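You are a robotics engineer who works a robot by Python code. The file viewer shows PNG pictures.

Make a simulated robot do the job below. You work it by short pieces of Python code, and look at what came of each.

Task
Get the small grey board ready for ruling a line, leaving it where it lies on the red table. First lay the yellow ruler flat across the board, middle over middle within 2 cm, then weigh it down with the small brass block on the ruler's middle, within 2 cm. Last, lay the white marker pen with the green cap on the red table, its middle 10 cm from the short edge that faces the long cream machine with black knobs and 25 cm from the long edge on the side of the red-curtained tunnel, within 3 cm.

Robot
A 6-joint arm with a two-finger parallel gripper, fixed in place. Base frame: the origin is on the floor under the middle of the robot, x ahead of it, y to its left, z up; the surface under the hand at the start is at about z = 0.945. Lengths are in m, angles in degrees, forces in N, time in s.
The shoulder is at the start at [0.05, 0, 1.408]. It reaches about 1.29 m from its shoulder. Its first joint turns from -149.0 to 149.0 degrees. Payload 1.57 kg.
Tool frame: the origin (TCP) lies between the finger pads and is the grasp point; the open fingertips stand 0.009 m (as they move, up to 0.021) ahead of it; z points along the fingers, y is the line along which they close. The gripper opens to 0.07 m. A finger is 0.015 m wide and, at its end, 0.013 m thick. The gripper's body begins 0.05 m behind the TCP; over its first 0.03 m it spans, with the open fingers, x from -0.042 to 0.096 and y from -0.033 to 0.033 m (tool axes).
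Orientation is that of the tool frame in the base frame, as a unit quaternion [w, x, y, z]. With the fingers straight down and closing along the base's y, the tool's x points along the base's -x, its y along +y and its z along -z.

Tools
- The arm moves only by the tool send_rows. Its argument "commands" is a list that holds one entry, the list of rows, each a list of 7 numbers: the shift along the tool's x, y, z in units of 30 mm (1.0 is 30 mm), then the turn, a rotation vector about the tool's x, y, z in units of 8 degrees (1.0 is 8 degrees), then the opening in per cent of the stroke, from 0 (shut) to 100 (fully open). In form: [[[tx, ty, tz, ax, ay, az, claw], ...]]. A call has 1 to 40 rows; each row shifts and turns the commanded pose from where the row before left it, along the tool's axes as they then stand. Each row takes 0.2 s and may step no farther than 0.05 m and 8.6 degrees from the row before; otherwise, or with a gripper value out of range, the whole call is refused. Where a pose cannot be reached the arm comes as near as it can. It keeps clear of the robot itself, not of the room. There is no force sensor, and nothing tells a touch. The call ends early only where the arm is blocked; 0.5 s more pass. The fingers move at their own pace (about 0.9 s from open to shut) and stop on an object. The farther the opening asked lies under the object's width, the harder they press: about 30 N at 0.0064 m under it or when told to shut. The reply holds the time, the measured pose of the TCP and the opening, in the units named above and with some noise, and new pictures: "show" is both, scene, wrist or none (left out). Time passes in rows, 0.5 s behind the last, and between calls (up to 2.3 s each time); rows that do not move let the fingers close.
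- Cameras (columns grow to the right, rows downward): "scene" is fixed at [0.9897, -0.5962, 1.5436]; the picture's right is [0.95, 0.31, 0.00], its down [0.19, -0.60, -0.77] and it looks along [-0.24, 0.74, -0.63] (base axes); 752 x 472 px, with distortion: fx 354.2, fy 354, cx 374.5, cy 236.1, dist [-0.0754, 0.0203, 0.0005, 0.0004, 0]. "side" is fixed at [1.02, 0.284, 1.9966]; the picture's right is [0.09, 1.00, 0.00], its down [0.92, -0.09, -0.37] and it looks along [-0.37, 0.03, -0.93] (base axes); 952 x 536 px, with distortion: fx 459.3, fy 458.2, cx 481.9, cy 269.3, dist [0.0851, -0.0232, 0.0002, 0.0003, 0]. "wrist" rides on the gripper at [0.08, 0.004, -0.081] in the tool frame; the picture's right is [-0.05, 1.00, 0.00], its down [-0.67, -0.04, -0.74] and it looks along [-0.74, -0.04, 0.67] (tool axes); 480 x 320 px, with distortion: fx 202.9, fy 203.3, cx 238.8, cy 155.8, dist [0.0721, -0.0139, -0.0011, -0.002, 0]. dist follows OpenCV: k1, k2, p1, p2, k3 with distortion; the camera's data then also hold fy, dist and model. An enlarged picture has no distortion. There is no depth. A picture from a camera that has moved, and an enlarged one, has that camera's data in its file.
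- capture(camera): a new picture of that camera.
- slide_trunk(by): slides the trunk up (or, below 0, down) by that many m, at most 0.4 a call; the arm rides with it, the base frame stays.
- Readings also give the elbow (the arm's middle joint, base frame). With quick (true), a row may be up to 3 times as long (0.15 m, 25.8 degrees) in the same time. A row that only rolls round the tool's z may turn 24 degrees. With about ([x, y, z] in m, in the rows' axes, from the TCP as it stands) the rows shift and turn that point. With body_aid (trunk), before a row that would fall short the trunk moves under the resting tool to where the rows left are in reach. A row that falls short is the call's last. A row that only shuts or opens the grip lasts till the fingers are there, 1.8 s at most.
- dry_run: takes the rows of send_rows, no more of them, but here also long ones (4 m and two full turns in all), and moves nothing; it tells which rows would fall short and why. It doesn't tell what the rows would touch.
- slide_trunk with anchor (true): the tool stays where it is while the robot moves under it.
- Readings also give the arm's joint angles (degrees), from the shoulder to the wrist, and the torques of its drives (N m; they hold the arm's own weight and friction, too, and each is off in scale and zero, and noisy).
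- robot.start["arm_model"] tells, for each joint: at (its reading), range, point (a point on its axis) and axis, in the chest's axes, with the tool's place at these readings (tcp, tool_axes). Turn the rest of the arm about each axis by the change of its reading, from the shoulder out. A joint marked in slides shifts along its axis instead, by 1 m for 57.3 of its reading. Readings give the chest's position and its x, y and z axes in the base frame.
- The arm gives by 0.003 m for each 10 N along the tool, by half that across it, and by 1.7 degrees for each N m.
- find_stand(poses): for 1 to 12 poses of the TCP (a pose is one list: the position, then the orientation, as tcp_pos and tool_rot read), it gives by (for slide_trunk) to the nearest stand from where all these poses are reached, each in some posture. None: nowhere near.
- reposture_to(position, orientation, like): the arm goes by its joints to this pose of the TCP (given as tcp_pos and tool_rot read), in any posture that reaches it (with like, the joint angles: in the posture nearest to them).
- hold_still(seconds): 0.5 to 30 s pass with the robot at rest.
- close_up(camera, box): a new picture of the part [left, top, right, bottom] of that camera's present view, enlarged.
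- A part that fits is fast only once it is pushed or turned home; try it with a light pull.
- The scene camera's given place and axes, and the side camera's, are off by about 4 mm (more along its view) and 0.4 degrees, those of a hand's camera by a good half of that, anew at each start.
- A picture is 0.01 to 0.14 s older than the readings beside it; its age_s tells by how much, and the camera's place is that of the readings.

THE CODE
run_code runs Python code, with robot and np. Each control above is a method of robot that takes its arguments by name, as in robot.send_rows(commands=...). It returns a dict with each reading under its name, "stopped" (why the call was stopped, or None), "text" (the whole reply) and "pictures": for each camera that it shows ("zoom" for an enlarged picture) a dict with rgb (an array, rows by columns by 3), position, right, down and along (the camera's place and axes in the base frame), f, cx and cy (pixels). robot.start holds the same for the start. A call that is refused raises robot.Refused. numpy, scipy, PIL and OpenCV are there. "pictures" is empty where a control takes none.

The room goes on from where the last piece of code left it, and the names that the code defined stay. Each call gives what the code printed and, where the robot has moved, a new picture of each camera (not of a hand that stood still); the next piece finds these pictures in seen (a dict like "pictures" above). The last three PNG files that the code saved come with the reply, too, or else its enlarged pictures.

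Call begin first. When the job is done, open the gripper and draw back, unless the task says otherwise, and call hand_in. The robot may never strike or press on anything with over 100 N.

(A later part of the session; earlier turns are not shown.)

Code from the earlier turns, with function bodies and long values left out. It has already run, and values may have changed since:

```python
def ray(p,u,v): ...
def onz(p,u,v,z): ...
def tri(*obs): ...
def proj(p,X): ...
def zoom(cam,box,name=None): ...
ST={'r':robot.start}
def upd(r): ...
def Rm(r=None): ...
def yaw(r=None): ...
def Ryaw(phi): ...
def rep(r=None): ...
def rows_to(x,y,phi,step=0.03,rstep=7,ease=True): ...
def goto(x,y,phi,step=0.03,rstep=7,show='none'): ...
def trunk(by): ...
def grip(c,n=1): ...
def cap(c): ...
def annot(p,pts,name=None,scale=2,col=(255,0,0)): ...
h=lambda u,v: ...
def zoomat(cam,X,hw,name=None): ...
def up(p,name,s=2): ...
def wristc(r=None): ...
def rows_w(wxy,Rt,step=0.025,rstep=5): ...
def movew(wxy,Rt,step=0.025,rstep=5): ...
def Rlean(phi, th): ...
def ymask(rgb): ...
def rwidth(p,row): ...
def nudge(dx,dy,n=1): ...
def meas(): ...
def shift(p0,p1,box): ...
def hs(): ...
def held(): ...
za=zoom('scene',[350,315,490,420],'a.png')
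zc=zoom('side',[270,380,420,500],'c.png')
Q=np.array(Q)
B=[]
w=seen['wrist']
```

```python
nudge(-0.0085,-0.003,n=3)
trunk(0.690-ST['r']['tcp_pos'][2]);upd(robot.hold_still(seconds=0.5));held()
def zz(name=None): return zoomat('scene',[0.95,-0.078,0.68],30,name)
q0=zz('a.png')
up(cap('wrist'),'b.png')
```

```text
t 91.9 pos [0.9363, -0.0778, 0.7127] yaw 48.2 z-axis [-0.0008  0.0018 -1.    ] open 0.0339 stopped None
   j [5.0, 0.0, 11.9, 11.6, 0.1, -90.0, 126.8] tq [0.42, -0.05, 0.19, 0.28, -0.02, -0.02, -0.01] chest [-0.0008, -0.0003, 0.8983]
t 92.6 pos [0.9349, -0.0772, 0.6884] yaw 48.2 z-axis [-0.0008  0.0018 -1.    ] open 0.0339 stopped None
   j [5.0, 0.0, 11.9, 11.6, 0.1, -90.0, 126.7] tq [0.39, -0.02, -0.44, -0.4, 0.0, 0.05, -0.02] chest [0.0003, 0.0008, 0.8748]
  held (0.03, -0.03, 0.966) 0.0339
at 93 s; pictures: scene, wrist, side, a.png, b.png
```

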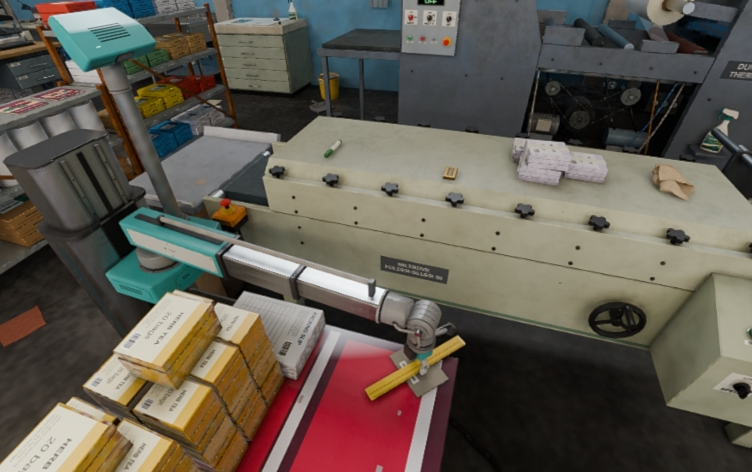

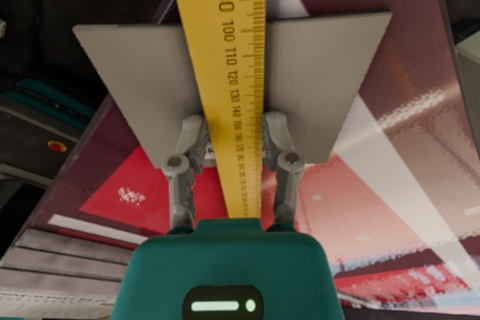

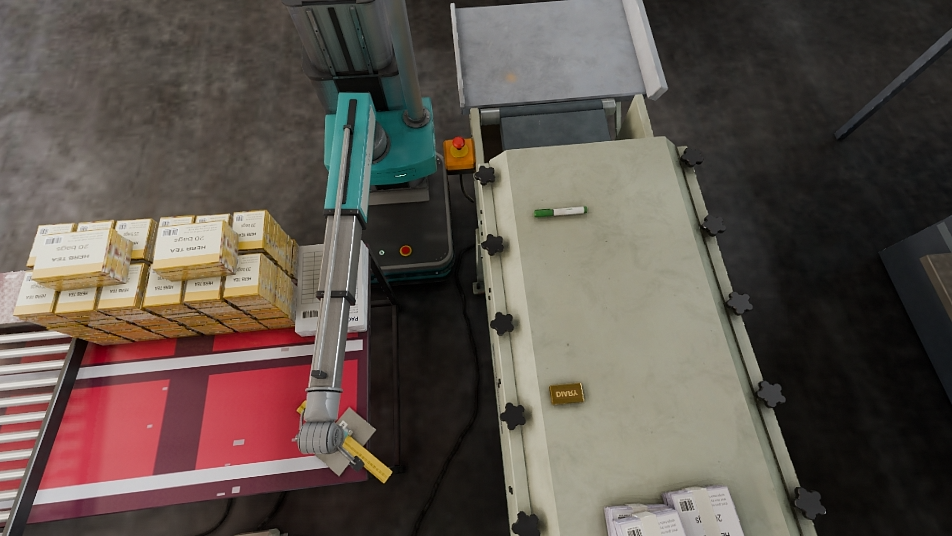

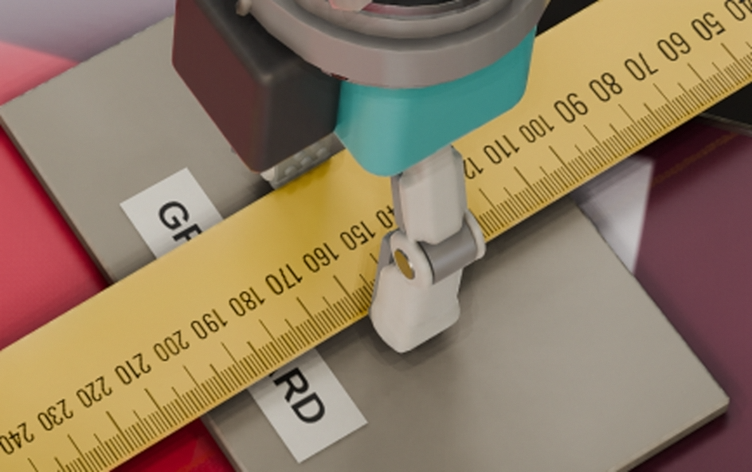

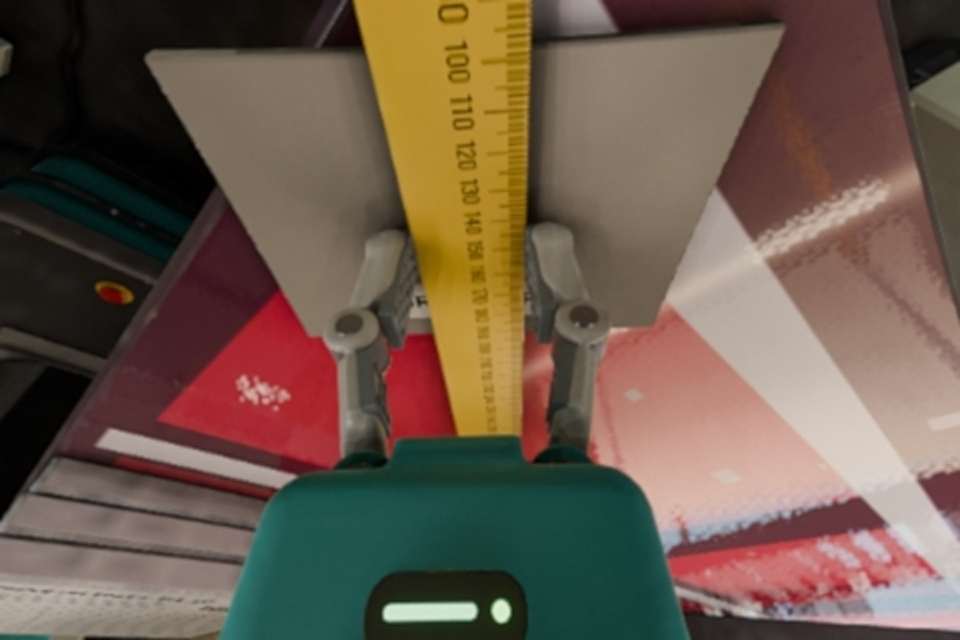

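```python
prev=0
for i in range(5):
    trunk(-0.0015);upd(robot.hold_still(seconds=0.5));q=zz('a.png')
    s=shift(q0,q,(230,260,340,310));s2=shift(q0,q,(385,225,480,300));print('   ruler',s,'finger',s2)
    if i>0 and s[1]-prev<1.0: break
    prev=s[1]
held()
```

```text
t 93.6 pos [0.9368, -0.0781, 0.6871] yaw 48.2 z-axis [-0.0008  0.0018 -1.    ] open 0.0339 stopped None
   j [5.0, 0.0, 11.9, 11.6, 0.1, -90.0, 126.7] tq [-0.1, -0.06, 0.14, 0.1, -0.01, -0.01, 0.01] chest [0.0006, 0.0007, 0.8742]
   ruler (0.13, 3.12, 0.985) finger (0.07, 3.35, 0.988)
t 94.9 pos [0.9359, -0.0775, 0.6858] yaw 48.2 z-axis [-0.0008  0.0018 -1.    ] open 0.0339 stopped None
   j [5.0, 0.0, 11.9, 11.6, 0.1, -90.0, 126.7] tq [-0.1, -0.08, 0.18, -0.24, -0.01, 0.01, 0.01] chest [0.0001, 0.0006, 0.8722]
   ruler (0.97, 8.22, 0.982) finger (0.82, 8.64, 0.954)
t 96.0 pos [0.9358, -0.0775, 0.6848] yaw 48.2 z-axis [-0.0008  0.0018 -1.    ] open 0.0339 stopped None
   j [5.0, 0.0, 11.9, 11.6, 0.1, -90.0, 126.8] tq [-0.16, -0.02, -0.11, -0.19, -0.03, 0.08, 0.02] chest [-0.0005, 0.0006, 0.8699]
   ruler (1.34, 11.6, 0.963) finger (0.74, 12.22, 0.935)
t 97.0 pos [0.9358, -0.0774, 0.6848] yaw 48.2 z-axis [ 0.  0. -1.] open 0.0339 stopped None
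   j [5.0, 0.0, 11.9, 11.6, 0.0, -90.0, 126.8] tq [-0.11, 0.0, -1.32, -1.34, -0.02, -0.11, 0.01] chest [-0.0008, 0.0014, 0.869]
   ruler (1.22, 11.78, 0.981) finger (0.51, 12.14, 0.929)
  held (0.05, -0.0, 0.947) 0.0339
at 98 s; pictures: scene, wrist, side, a.png
```

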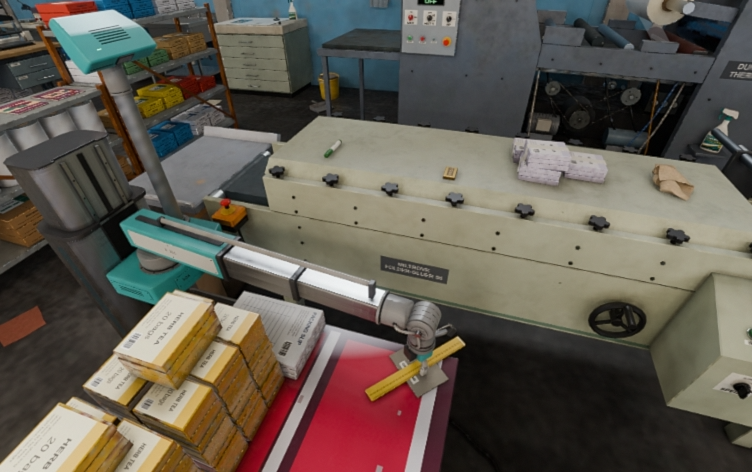

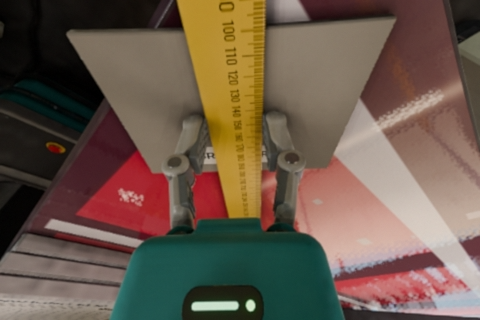

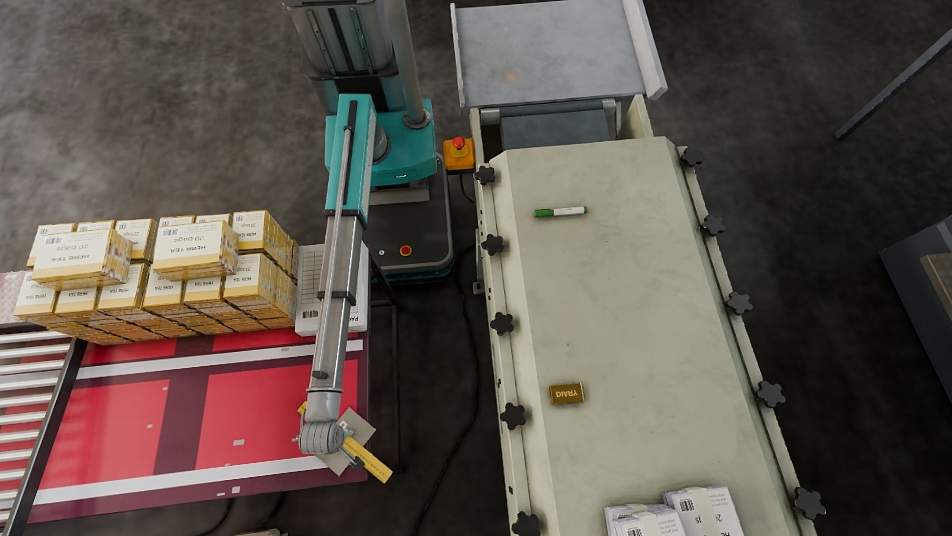

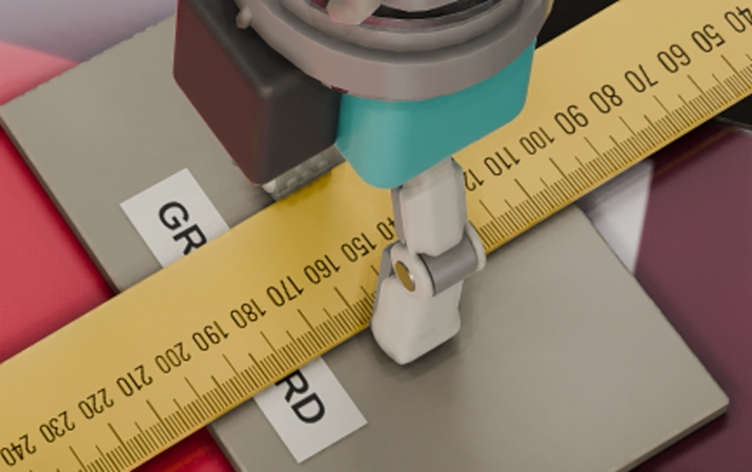

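```python
trunk(0.002)
grip(56);grip(72)
trunk(0.03)
w1=cap('wrist');up(w1,'b.png')
trunk(0.32)
goto(0.93,0.22,90,step=0.03)
za=zoom('scene',[350,315,490,420],'a.png');zc=zoom('side',[270,380,420,500],'c.png')
```

```text
t 98.2 pos [0.9359, -0.0774, 0.6853] yaw 48.2 z-axis [-0.0008  0.0018 -1.    ] open 0.0339 stopped None
   j [5.0, 0.0, 11.9, 11.6, 0.1, -90.0, 126.8] tq [0.42, -0.05, 0.41, 0.34, 0.08, -0.04, -0.01] chest [-0.0, -0.0006, 0.871]
t 98.7 pos [0.9361, -0.0774, 0.6849] yaw 48.2 z-axis [-0.0008  0.0018 -1.    ] open 0.0396 stopped None
   j [5.0, 0.0, 11.9, 11.6, 0.1, -90.1, 126.8] tq [-0.07, -0.02, -0.1, -0.25, 0.01, 0.01, 0.01] chest [-0.0, -0.0006, 0.8707]
t 99.3 pos [0.9364, -0.0776, 0.6851] yaw 48.2 z-axis [-0.0008  0.0018 -1.    ] open 0.0506 stopped None
   j [5.0, 0.0, 11.9, 11.6, 0.1, -90.1, 126.8] tq [-0.06, -0.04, 0.12, 0.09, 0.0, 0.01, -0.01] chest [0.0001, -0.0006, 0.8714]
t 100.2 pos [0.9365, -0.0784, 0.7159] yaw 48.2 z-axis [-0.0008  0.0018 -1.    ] open 0.0506 stopped None
   j [5.0, 0.0, 11.9, 11.6, 0.1, -90.1, 126.7] tq [0.35, -0.04, -0.1, -0.14, 0.01, 0.02, -0.01] chest [-0.0001, 0.0001, 0.9017]
t 104.3 pos [0.9373, -0.0774, 1.0339] yaw 48.2 z-axis [-0.0008  0.0018 -1.    ] open 0.0506 stopped None
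   j [5.0, 0.0, 11.9, 11.6, 0.1, -90.1, 126.7] tq [0.32, -0.03, -0.05, -0.34, 0.01, 0.01, 0.01] chest [0.0016, -0.0012, 1.2214]
t 107.1 pos [0.9301, 0.2192, 1.0355] yaw 89.8 z-axis [ 0.0014 -0.0014 -1.    ] open 0.0506 stopped None
   j [-14.0, 0.0, 12.4, 12.1, -0.1, -90.0, 104.2] tq [0.91, -0.05, -0.39, -0.44, -0.03, 0.0, -0.01] chest [0.0004, 0.0001, 1.2211]
at 107 s; pictures: scene, wrist, side, b.png, a.png, c.png
```

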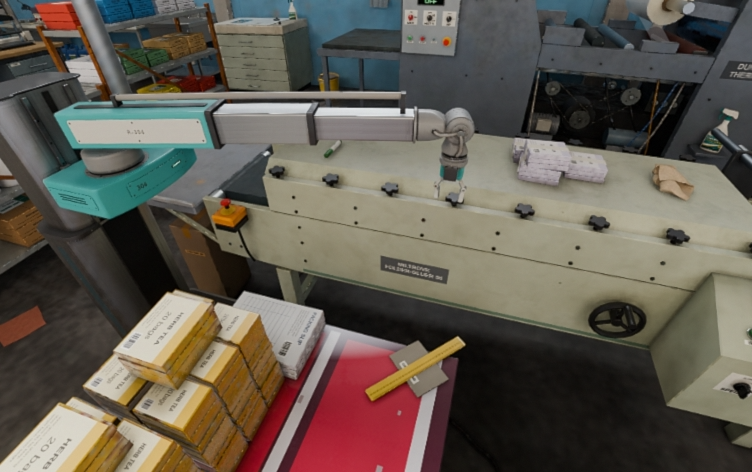

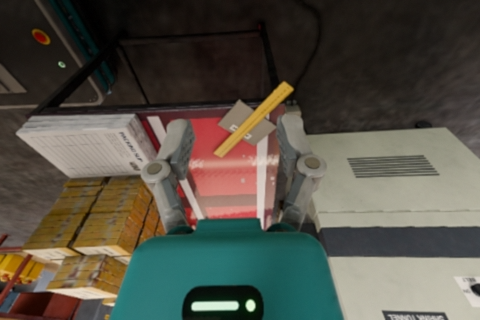

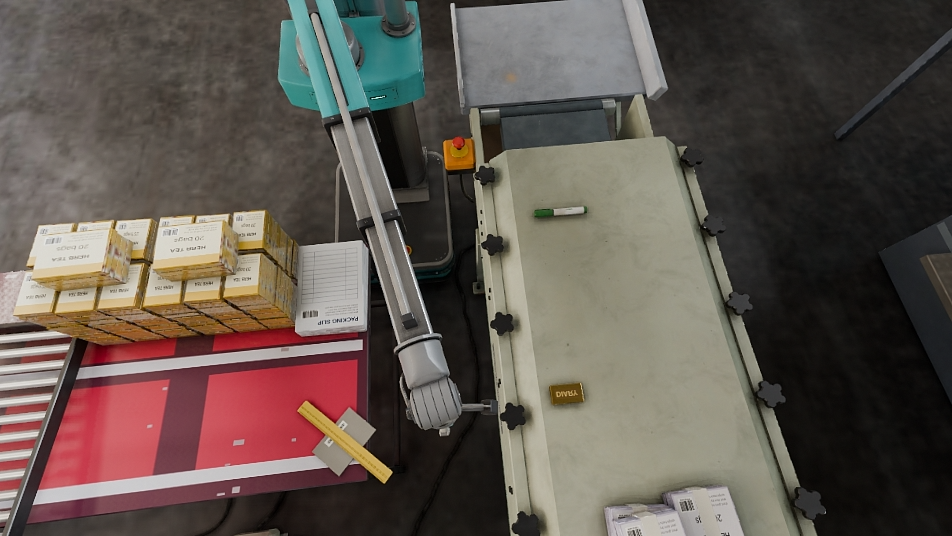

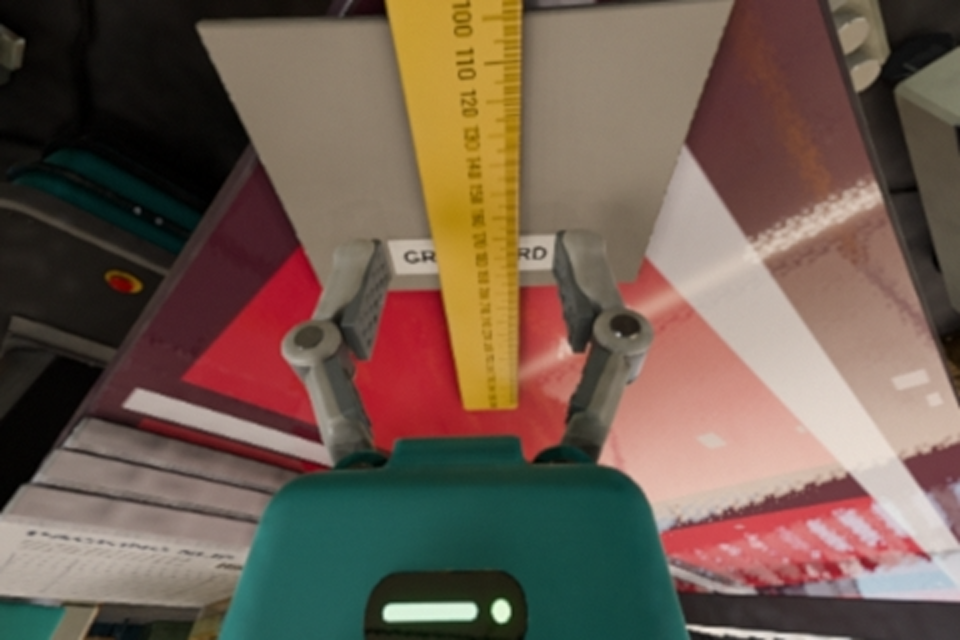

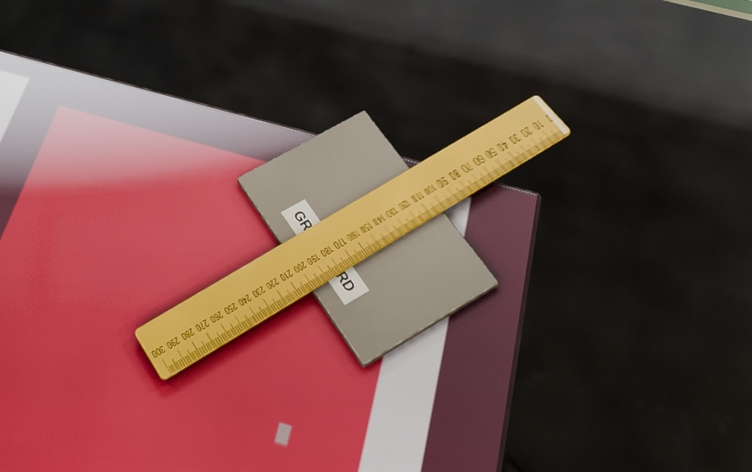

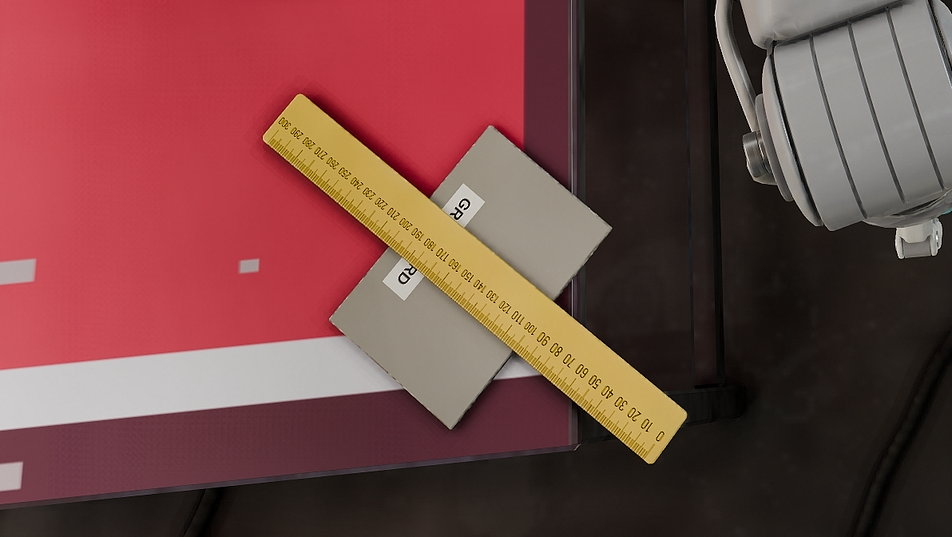

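```python
Q=np.array([tri((zc,*a),(za,*b))[0] for a,b in [((300,92),(134,331)),((261,137),(164,382)),((651,465),(572,133)),((689,414),(536,93))]])
B=np.array([tri((zc,*a),(za,*b))[0] for a,b in [((491,124),(237,180)),((612,228),(364,110)),((451,429),(498,284)),((330,320),(364,364))]])
print(Q,B,Q.mean(0),B.mean(0),sep='\n')
movew([0.85,0.12],Rlean(150,-15),step=0.03,rstep=7)
up(cap('wrist'),'b.png')
```

```text
[[ 0.8308 -0.1834  0.6713]
 [ 0.856  -0.2061  0.6705]
 [ 1.0598  0.0283  0.6739]
 [ 1.034   0.051   0.6752]]
[[ 0.8603 -0.0675  0.6672]
 [ 0.9272  0.0063  0.6702]
 [ 1.0298 -0.0878  0.6697]
 [ 0.9637 -0.1603  0.6695]]
[ 0.9451 -0.0776  0.6727]
[ 0.9453 -0.0773  0.6691]
t 110.1 pos [0.8916, 0.0966, 1.0423] yaw 150.1 z-axis [ 0.2221 -0.1291 -0.9664] open 0.0506 stopped None
   j [-8.5, 0.0, 9.6, 9.3, -9.3, -78.4, 39.4] tq [0.28, -0.07, 0.23, 0.27, -0.18, 0.16, 0.05] chest [0.0004, -0.0002, 1.2214]
at 110 s; pictures: scene, wrist, side, b.png
```

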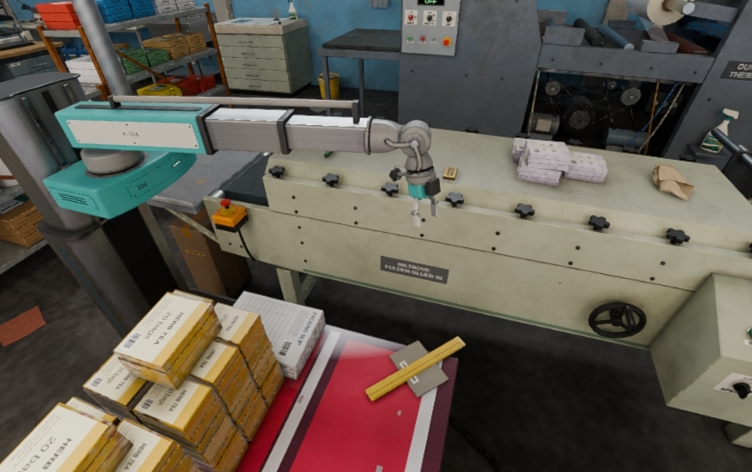

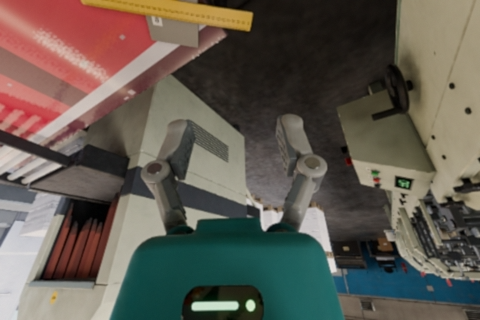

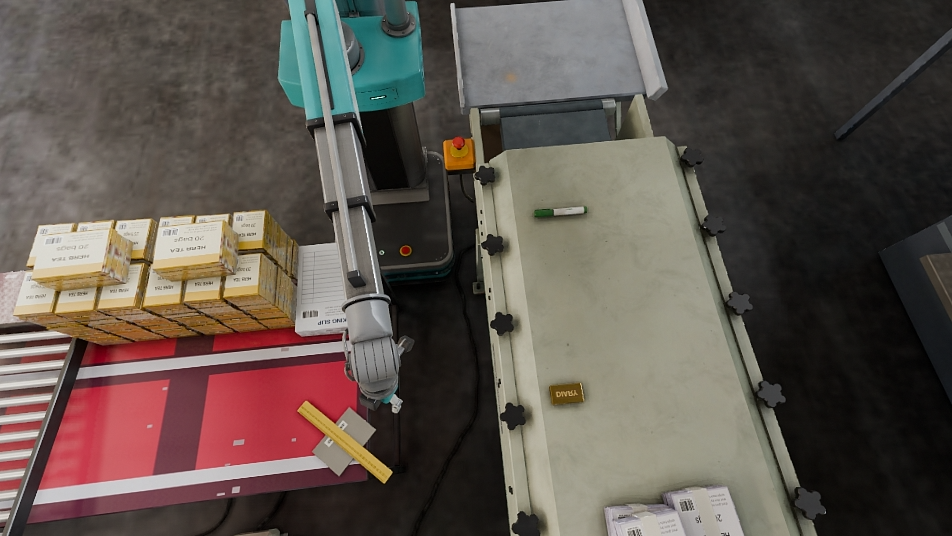

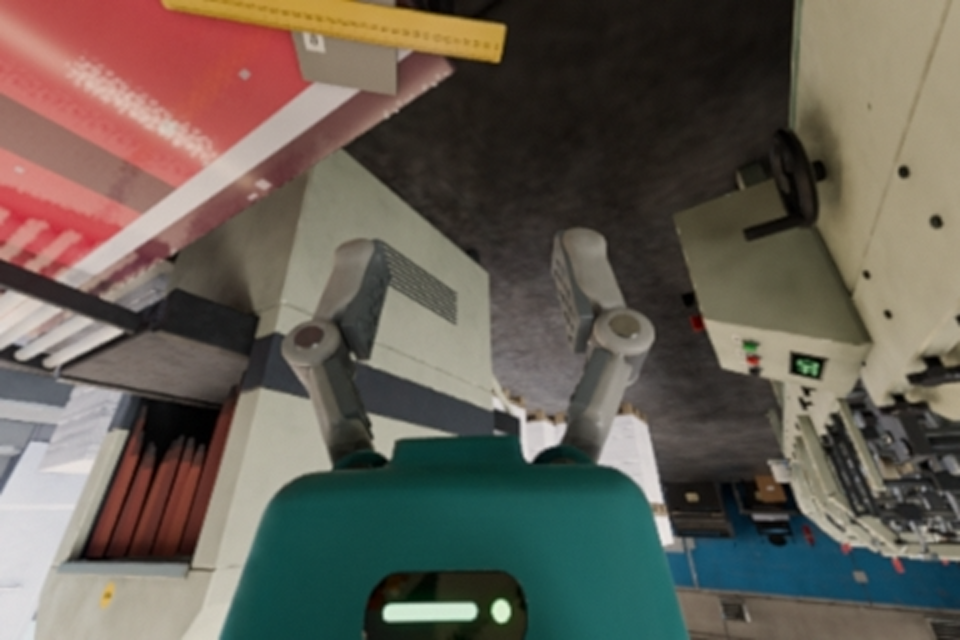

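```python
grip(85)
movew([0.906,0.482],Ryaw(90.3),step=0.03,rstep=6)
trunk(0.99-ST['r']['tcp_pos'][2]);upd(robot.hold_still(seconds=0.5));rep()
pw=zoom('wrist',[150,30,330,170]);up(pw,'b.png')
pa=zoomat('scene',[0.911,0.479,0.97],28,'a.png')
```

```text
t 110.7 pos [0.8918, 0.0966, 1.0422] yaw 150.1 z-axis [ 0.2226 -0.1272 -0.9666] open 0.0597 stopped None
   j [-8.5, 0.0, 9.6, 9.3, -9.3, -78.4, 39.4] tq [0.05, -0.05, 0.12, 0.09, -0.23, 0.24, 0.02] chest [0.0004, -0.0002, 1.2213]
t 114.3 pos [0.906, 0.4817, 1.0356] yaw 90.5 z-axis [ 0.     -0.0028 -1.    ] open 0.0597 stopped None
   j [-29.4, 0.0, 14.5, 14.3, -0.1, -90.1, 119.0] tq [0.47, -0.05, -0.34, -0.34, 0.09, 0.07, -0.03] chest [0.0005, -0.0001, 1.2208]
t 115.4 pos [0.9058, 0.4818, 0.9896] yaw 90.6 z-axis [ 0.     -0.0028 -1.    ] open 0.0597 stopped None
   j [-29.4, 0.0, 14.5, 14.3, 0.0, -90.1, 118.9] tq [0.14, -0.02, 0.06, 0.04, 0.02, 0.03, 0.01] chest [-0.0003, 0.0004, 1.1755]
t 116.0 pos [0.9059, 0.4818, 0.9896] yaw 90.6 z-axis [ 0.     -0.0028 -1.    ] open 0.0597 stopped None
   j [-29.4, 0.0, 14.5, 14.3, 0.0, -90.1, 118.9] tq [0.06, -0.05, 0.23, -0.04, 0.0, 0.01, 0.01] chest [-0.0002, 0.0005, 1.1756]
at 116 s; pictures: scene, wrist, side, b.png, a.png
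```

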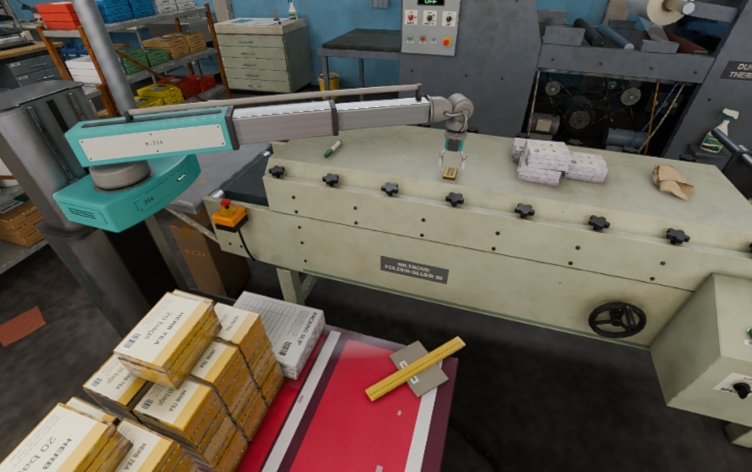

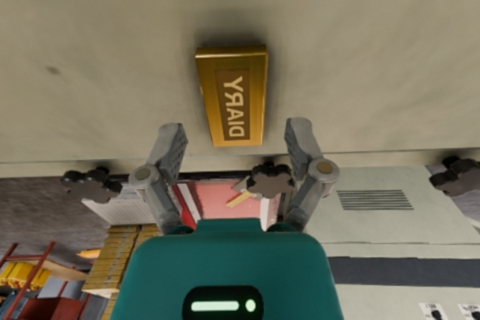

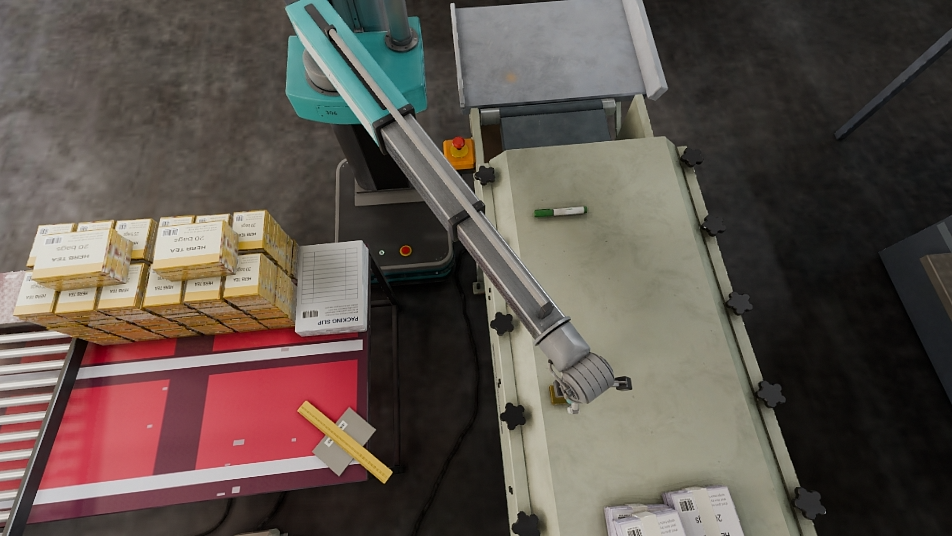

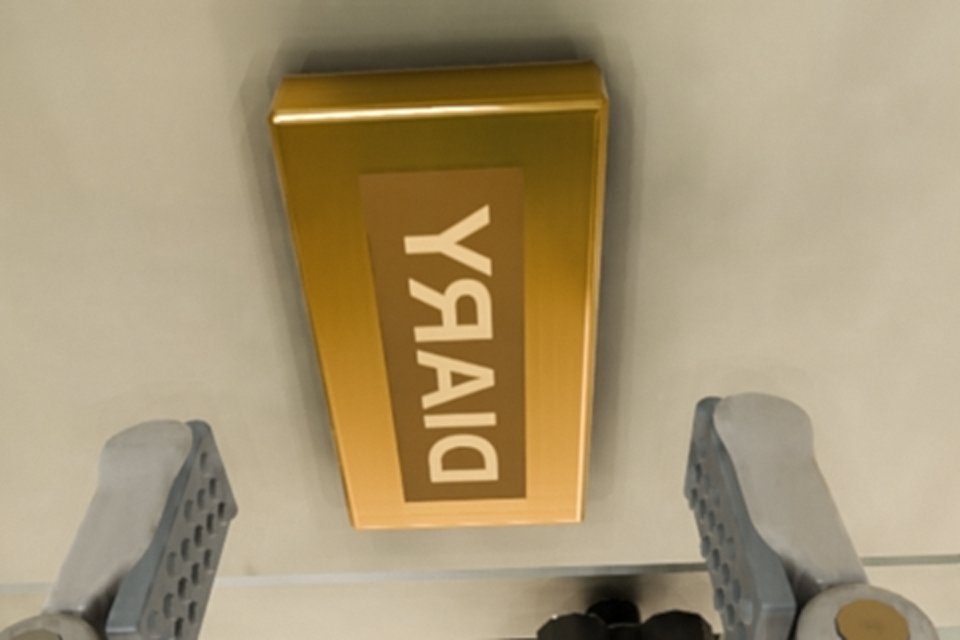

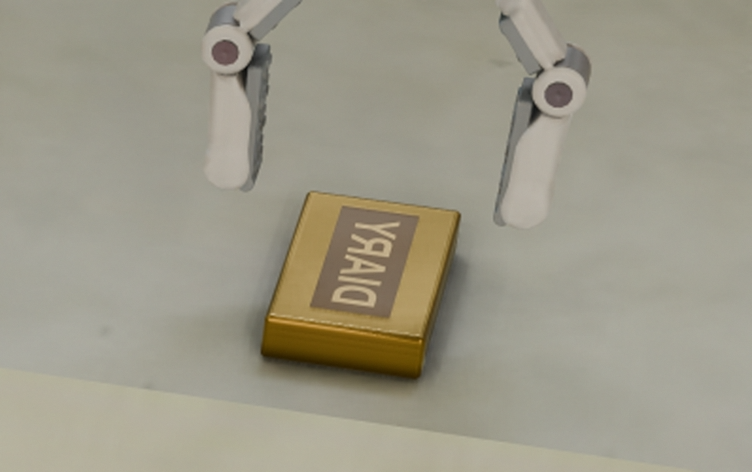

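```python
P=np.array([onz(pw,*h(*uv),0.957) for uv in [(270,120),(608,103),(583,522),(353,529)]]);print(P,P.mean(0))
c=P.mean(0)+np.array([0.002,0,0]);d=c[:2]-np.array(ST['r']['tcp_pos'][:2]);print(d)
if np.linalg.norm(d)<0.008:
    if np.linalg.norm(d)>0.001: nudge(*d)
    trunk(0.9665-ST['r']['tcp_pos'][2]);upd(robot.hold_still(seconds=0.5));rep()
    grip(64);grip(30);upd(robot.hold_still(seconds=0.5));rep()
    pw0=zoom('wrist',[165,70,315,170]);up(pw0,'b.png')
    pa=zoomat('scene',[0.911,0.479,0.97],28,'a.png')
```

```text
[[0.8825 0.5161 0.957 ]
 [0.9215 0.5162 0.957 ]
 [0.9214 0.4483 0.957 ]
 [0.8826 0.4484 0.957 ]] [0.902  0.4822 0.957 ]
[-0.0019  0.0004]
t 116.4 pos [0.9037, 0.4831, 0.9902] yaw 90.6 z-axis [ 0.     -0.0028 -1.    ] open 0.0597 stopped None
   j [-29.5, 0.0, 14.5, 14.2, 0.0, -90.1, 119.0] tq [0.01, -0.07, 0.48, 0.08, -0.05, 0.04, 0.05] chest [-0.0003, 0.0005, 1.1756]
t 117.4 pos [0.9043, 0.4827, 0.966] yaw 90.6 z-axis [ 0.     -0.0028 -1.    ] open 0.0597 stopped None
   j [-29.5, 0.0, 14.5, 14.2, 0.0, -90.1, 119.0] tq [0.11, -0.05, -0.06, 0.13, 0.02, 0.03, 0.01] chest [-0.0015, 0.0004, 1.1511]
t 117.9 pos [0.9044, 0.4827, 0.966] yaw 90.6 z-axis [ 0.     -0.0028 -1.    ] open 0.0597 stopped None
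   j [-29.5, 0.0, 14.5, 14.2, 0.0, -90.1, 119.0] tq [-0.04, -0.06, 0.05, 0.24, -0.01, 0.01, 0.01] chest [-0.0014, 0.0005, 1.1511]
t 118.4 pos [0.9038, 0.4826, 0.9655] yaw 90.6 z-axis [ 0.     -0.0028 -1.    ] open 0.0444 stopped None
   j [-29.5, 0.0, 14.5, 14.2, 0.0, -90.1, 119.0] tq [-0.14, -0.05, -0.23, 0.1, 0.05, -0.06, 0.01] chest [-0.0014, 0.0005, 1.1511]
t 119.2 pos [0.9041, 0.4827, 0.9656] yaw 90.6 z-axis [ 0.     -0.0028 -1.    ] open 0.04 stopped None
   j [-29.5, 0.0, 14.5, 14.2, 0.0, -90.1, 119.0] tq [-0.43, -0.02, -0.71, -0.96, 0.08, -0.16, 0.0] chest [-0.0014, 0.0004, 1.1511]
t 119.7 pos [0.9041, 0.4827, 0.9656] yaw 90.6 z-axis [ 0.     -0.0028 -1.    ] open 0.04 stopped None
   j [-29.5, 0.0, 14.5, 14.2, 0.0, -90.1, 119.0] tq [-0.41, -0.06, -0.92, -0.99, 0.05, -0.2, 0.0] chest [-0.0015, 0.0004, 1.1511]
at 120 s; pictures: scene, wrist, side, b.png, a.png
```

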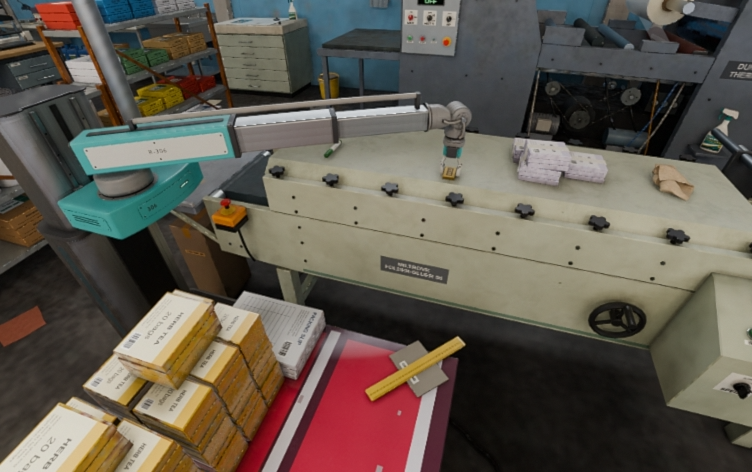

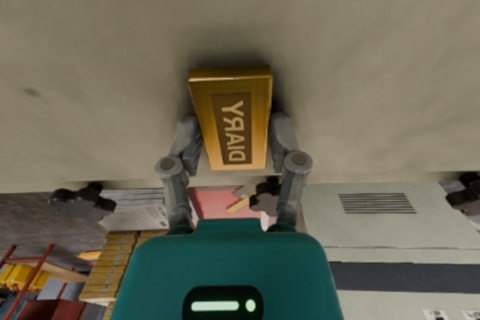

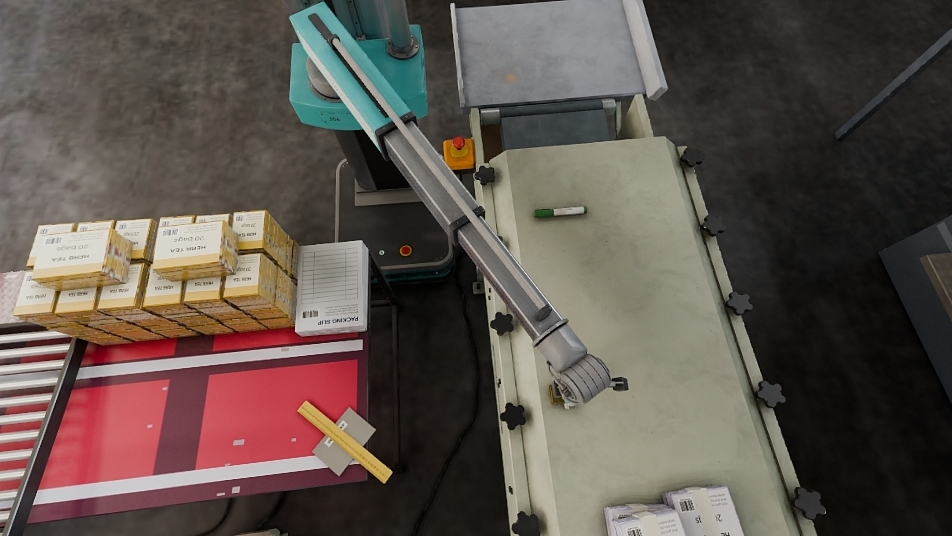

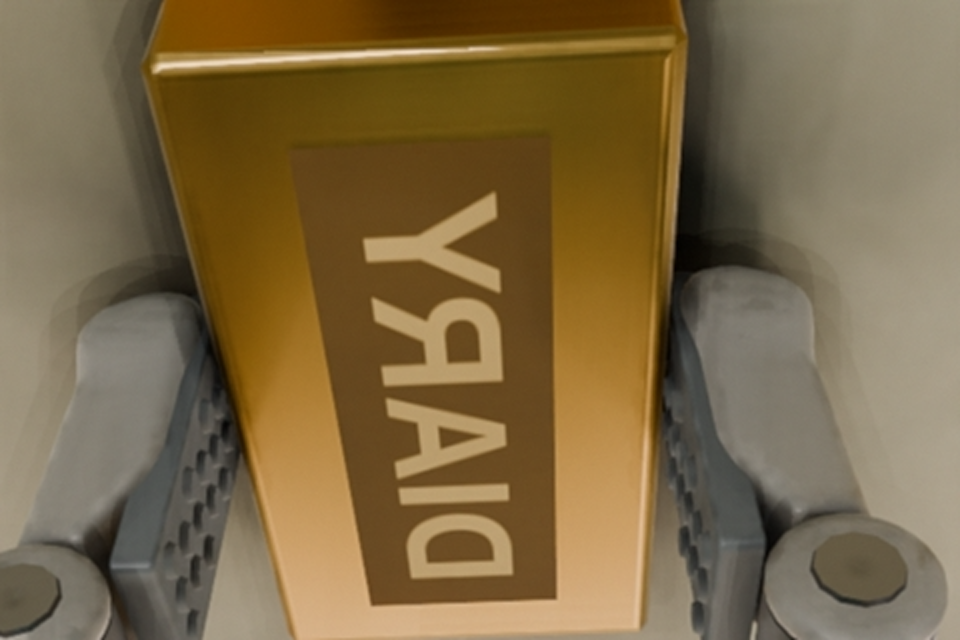

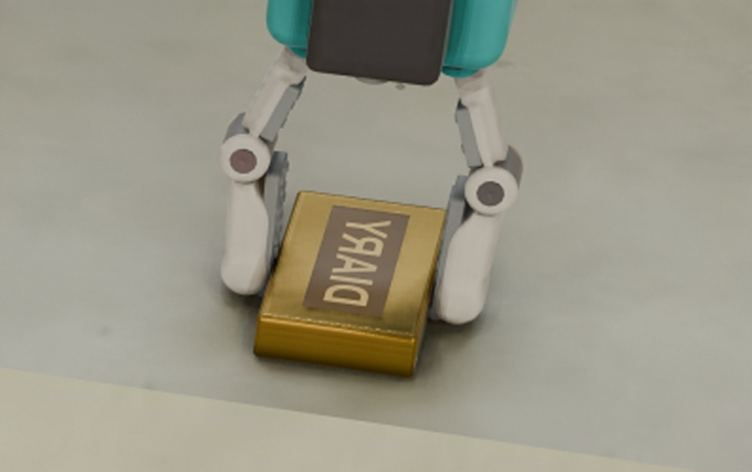

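```python
def held():
    pw=zoom('wrist',[165,70,315,170]);s=shift(pw0,pw,(175,90,265,295));print('  held',s,ST['r']['opening']);return s
trunk(0.012);upd(robot.hold_still(seconds=0.7));s=held()
if abs(s[1])<3 and s[2]>0.8:
    trunk(0.04);s=held()
    if abs(s[1])<3 and s[2]>0.8:
        movew([0.92,0.2],Ryaw(69),0.022,3);held()
        movew([0.936,-0.0775],Ryaw(48.6),0.022,3);held()
```

```text
t 120.6 pos [0.9044, 0.4824, 0.9777] yaw 90.6 z-axis [ 0.     -0.0028 -1.    ] open 0.04 stopped None
   j [-29.5, 0.0, 14.5, 14.2, 0.0, -90.1, 119.0] tq [0.27, -0.06, -0.28, -0.29, 0.01, 0.05, 0.01] chest [0.0004, 0.0, 1.1645]
  held (-0.01, -0.01, 0.999) 0.04
t 122.4 pos [0.9043, 0.4829, 1.0181] yaw 90.6 z-axis [ 0.     -0.0028 -1.    ] open 0.04 stopped None
   j [-29.5, 0.0, 14.5, 14.2, 0.0, -90.1, 119.0] tq [0.18, -0.02, -0.15, 0.01, 0.01, -0.01, 0.01] chest [0.0005, 0.0002, 1.2052]
  held (-0.02, -0.01, 0.999) 0.04
t 126.1 pos [0.9175, 0.1987, 1.0175] yaw 68.5 z-axis [ 0.0022  0.0039 -1.    ] open 0.04 stopped None
   j [-12.9, 0.0, 11.9, 11.6, 0.2, -89.9, 124.4] tq [-0.18, -0.05, 0.91, 0.75, 0.05, 0.02, 0.02] chest [0.0004, 0.0001, 1.2048]
  held (-0.05, -0.01, 0.993) 0.04
t 129.7 pos [0.9379, -0.0772, 1.0183] yaw 49.0 z-axis [ 0.0008 -0.0018 -1.    ] open 0.04 stopped None
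   j [4.9, 0.0, 11.9, 11.7, -0.1, -89.9, 126.2] tq [-0.14, -0.06, 0.16, -0.4, -0.05, -0.01, -0.02] chest [0.0005, -0.0001, 1.2048]
  held (-0.01, -0.01, 0.95) 0.04
at 130 s; pictures: scene, wrist, side, 267_zoom.png, 269_zoom.png, 271_zoom.png
```

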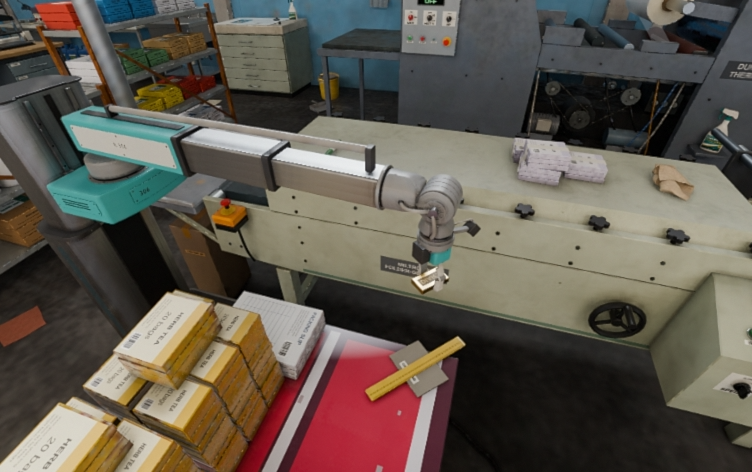

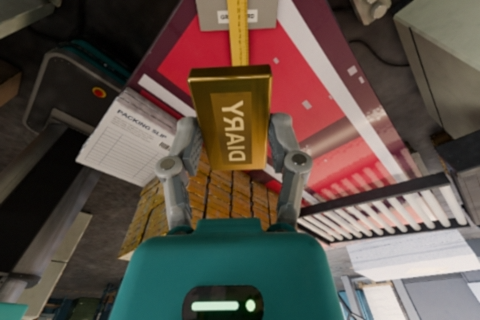

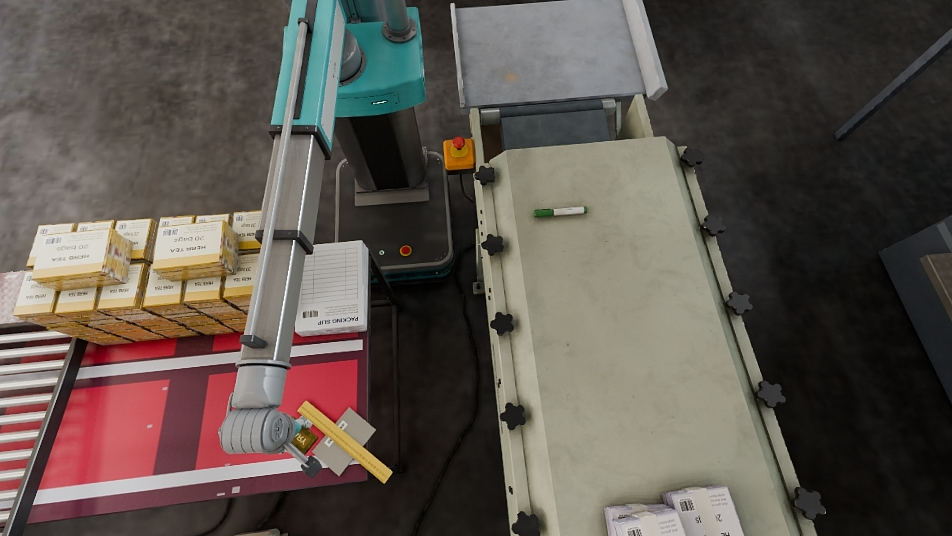

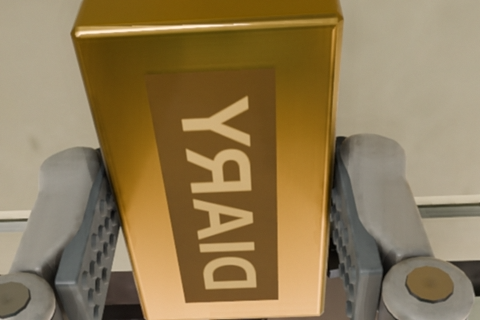

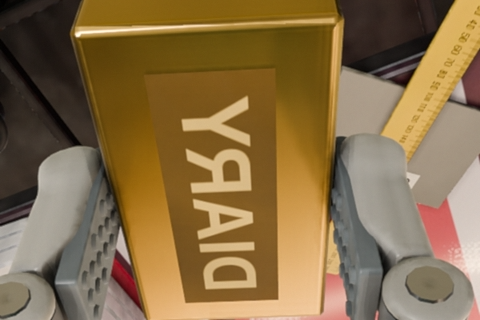

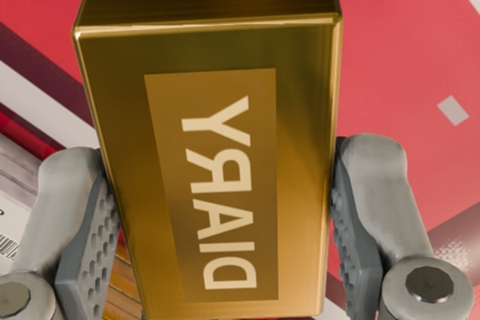

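```python
trunk(-0.2)
trunk(0.701-ST['r']['tcp_pos'][2]);upd(robot.hold_still(seconds=0.5));held()
q0=zz('a.png');up(cap('wrist'),'b.png');zc=zoomat('side',[0.945,-0.078,0.68],45,'c.png')
```

```text
t 132.6 pos [0.9385, -0.0771, 0.8178] yaw 49.0 z-axis [ 0.0008 -0.0018 -1.    ] open 0.04 stopped None
   j [4.9, 0.0, 11.9, 11.6, -0.1, -89.9, 126.2] tq [0.06, -0.02, 0.5, 0.39, -0.02, 0.03, 0.0] chest [-0.0004, 0.0005, 1.0044]
t 134.4 pos [0.9386, -0.0756, 0.7014] yaw 49.0 z-axis [ 0.0008 -0.0018 -1.    ] open 0.04 stopped None
   j [4.9, 0.0, 11.9, 11.7, -0.1, -89.9, 126.2] tq [0.42, 0.0, -0.33, 0.01, 0.0, -0.04, -0.01] chest [-0.0002, 0.0001, 0.8881]
  held (-0.04, -0.02, 0.966) 0.04
at 135 s; pictures: scene, wrist, side, a.png, b.png, c.png
```

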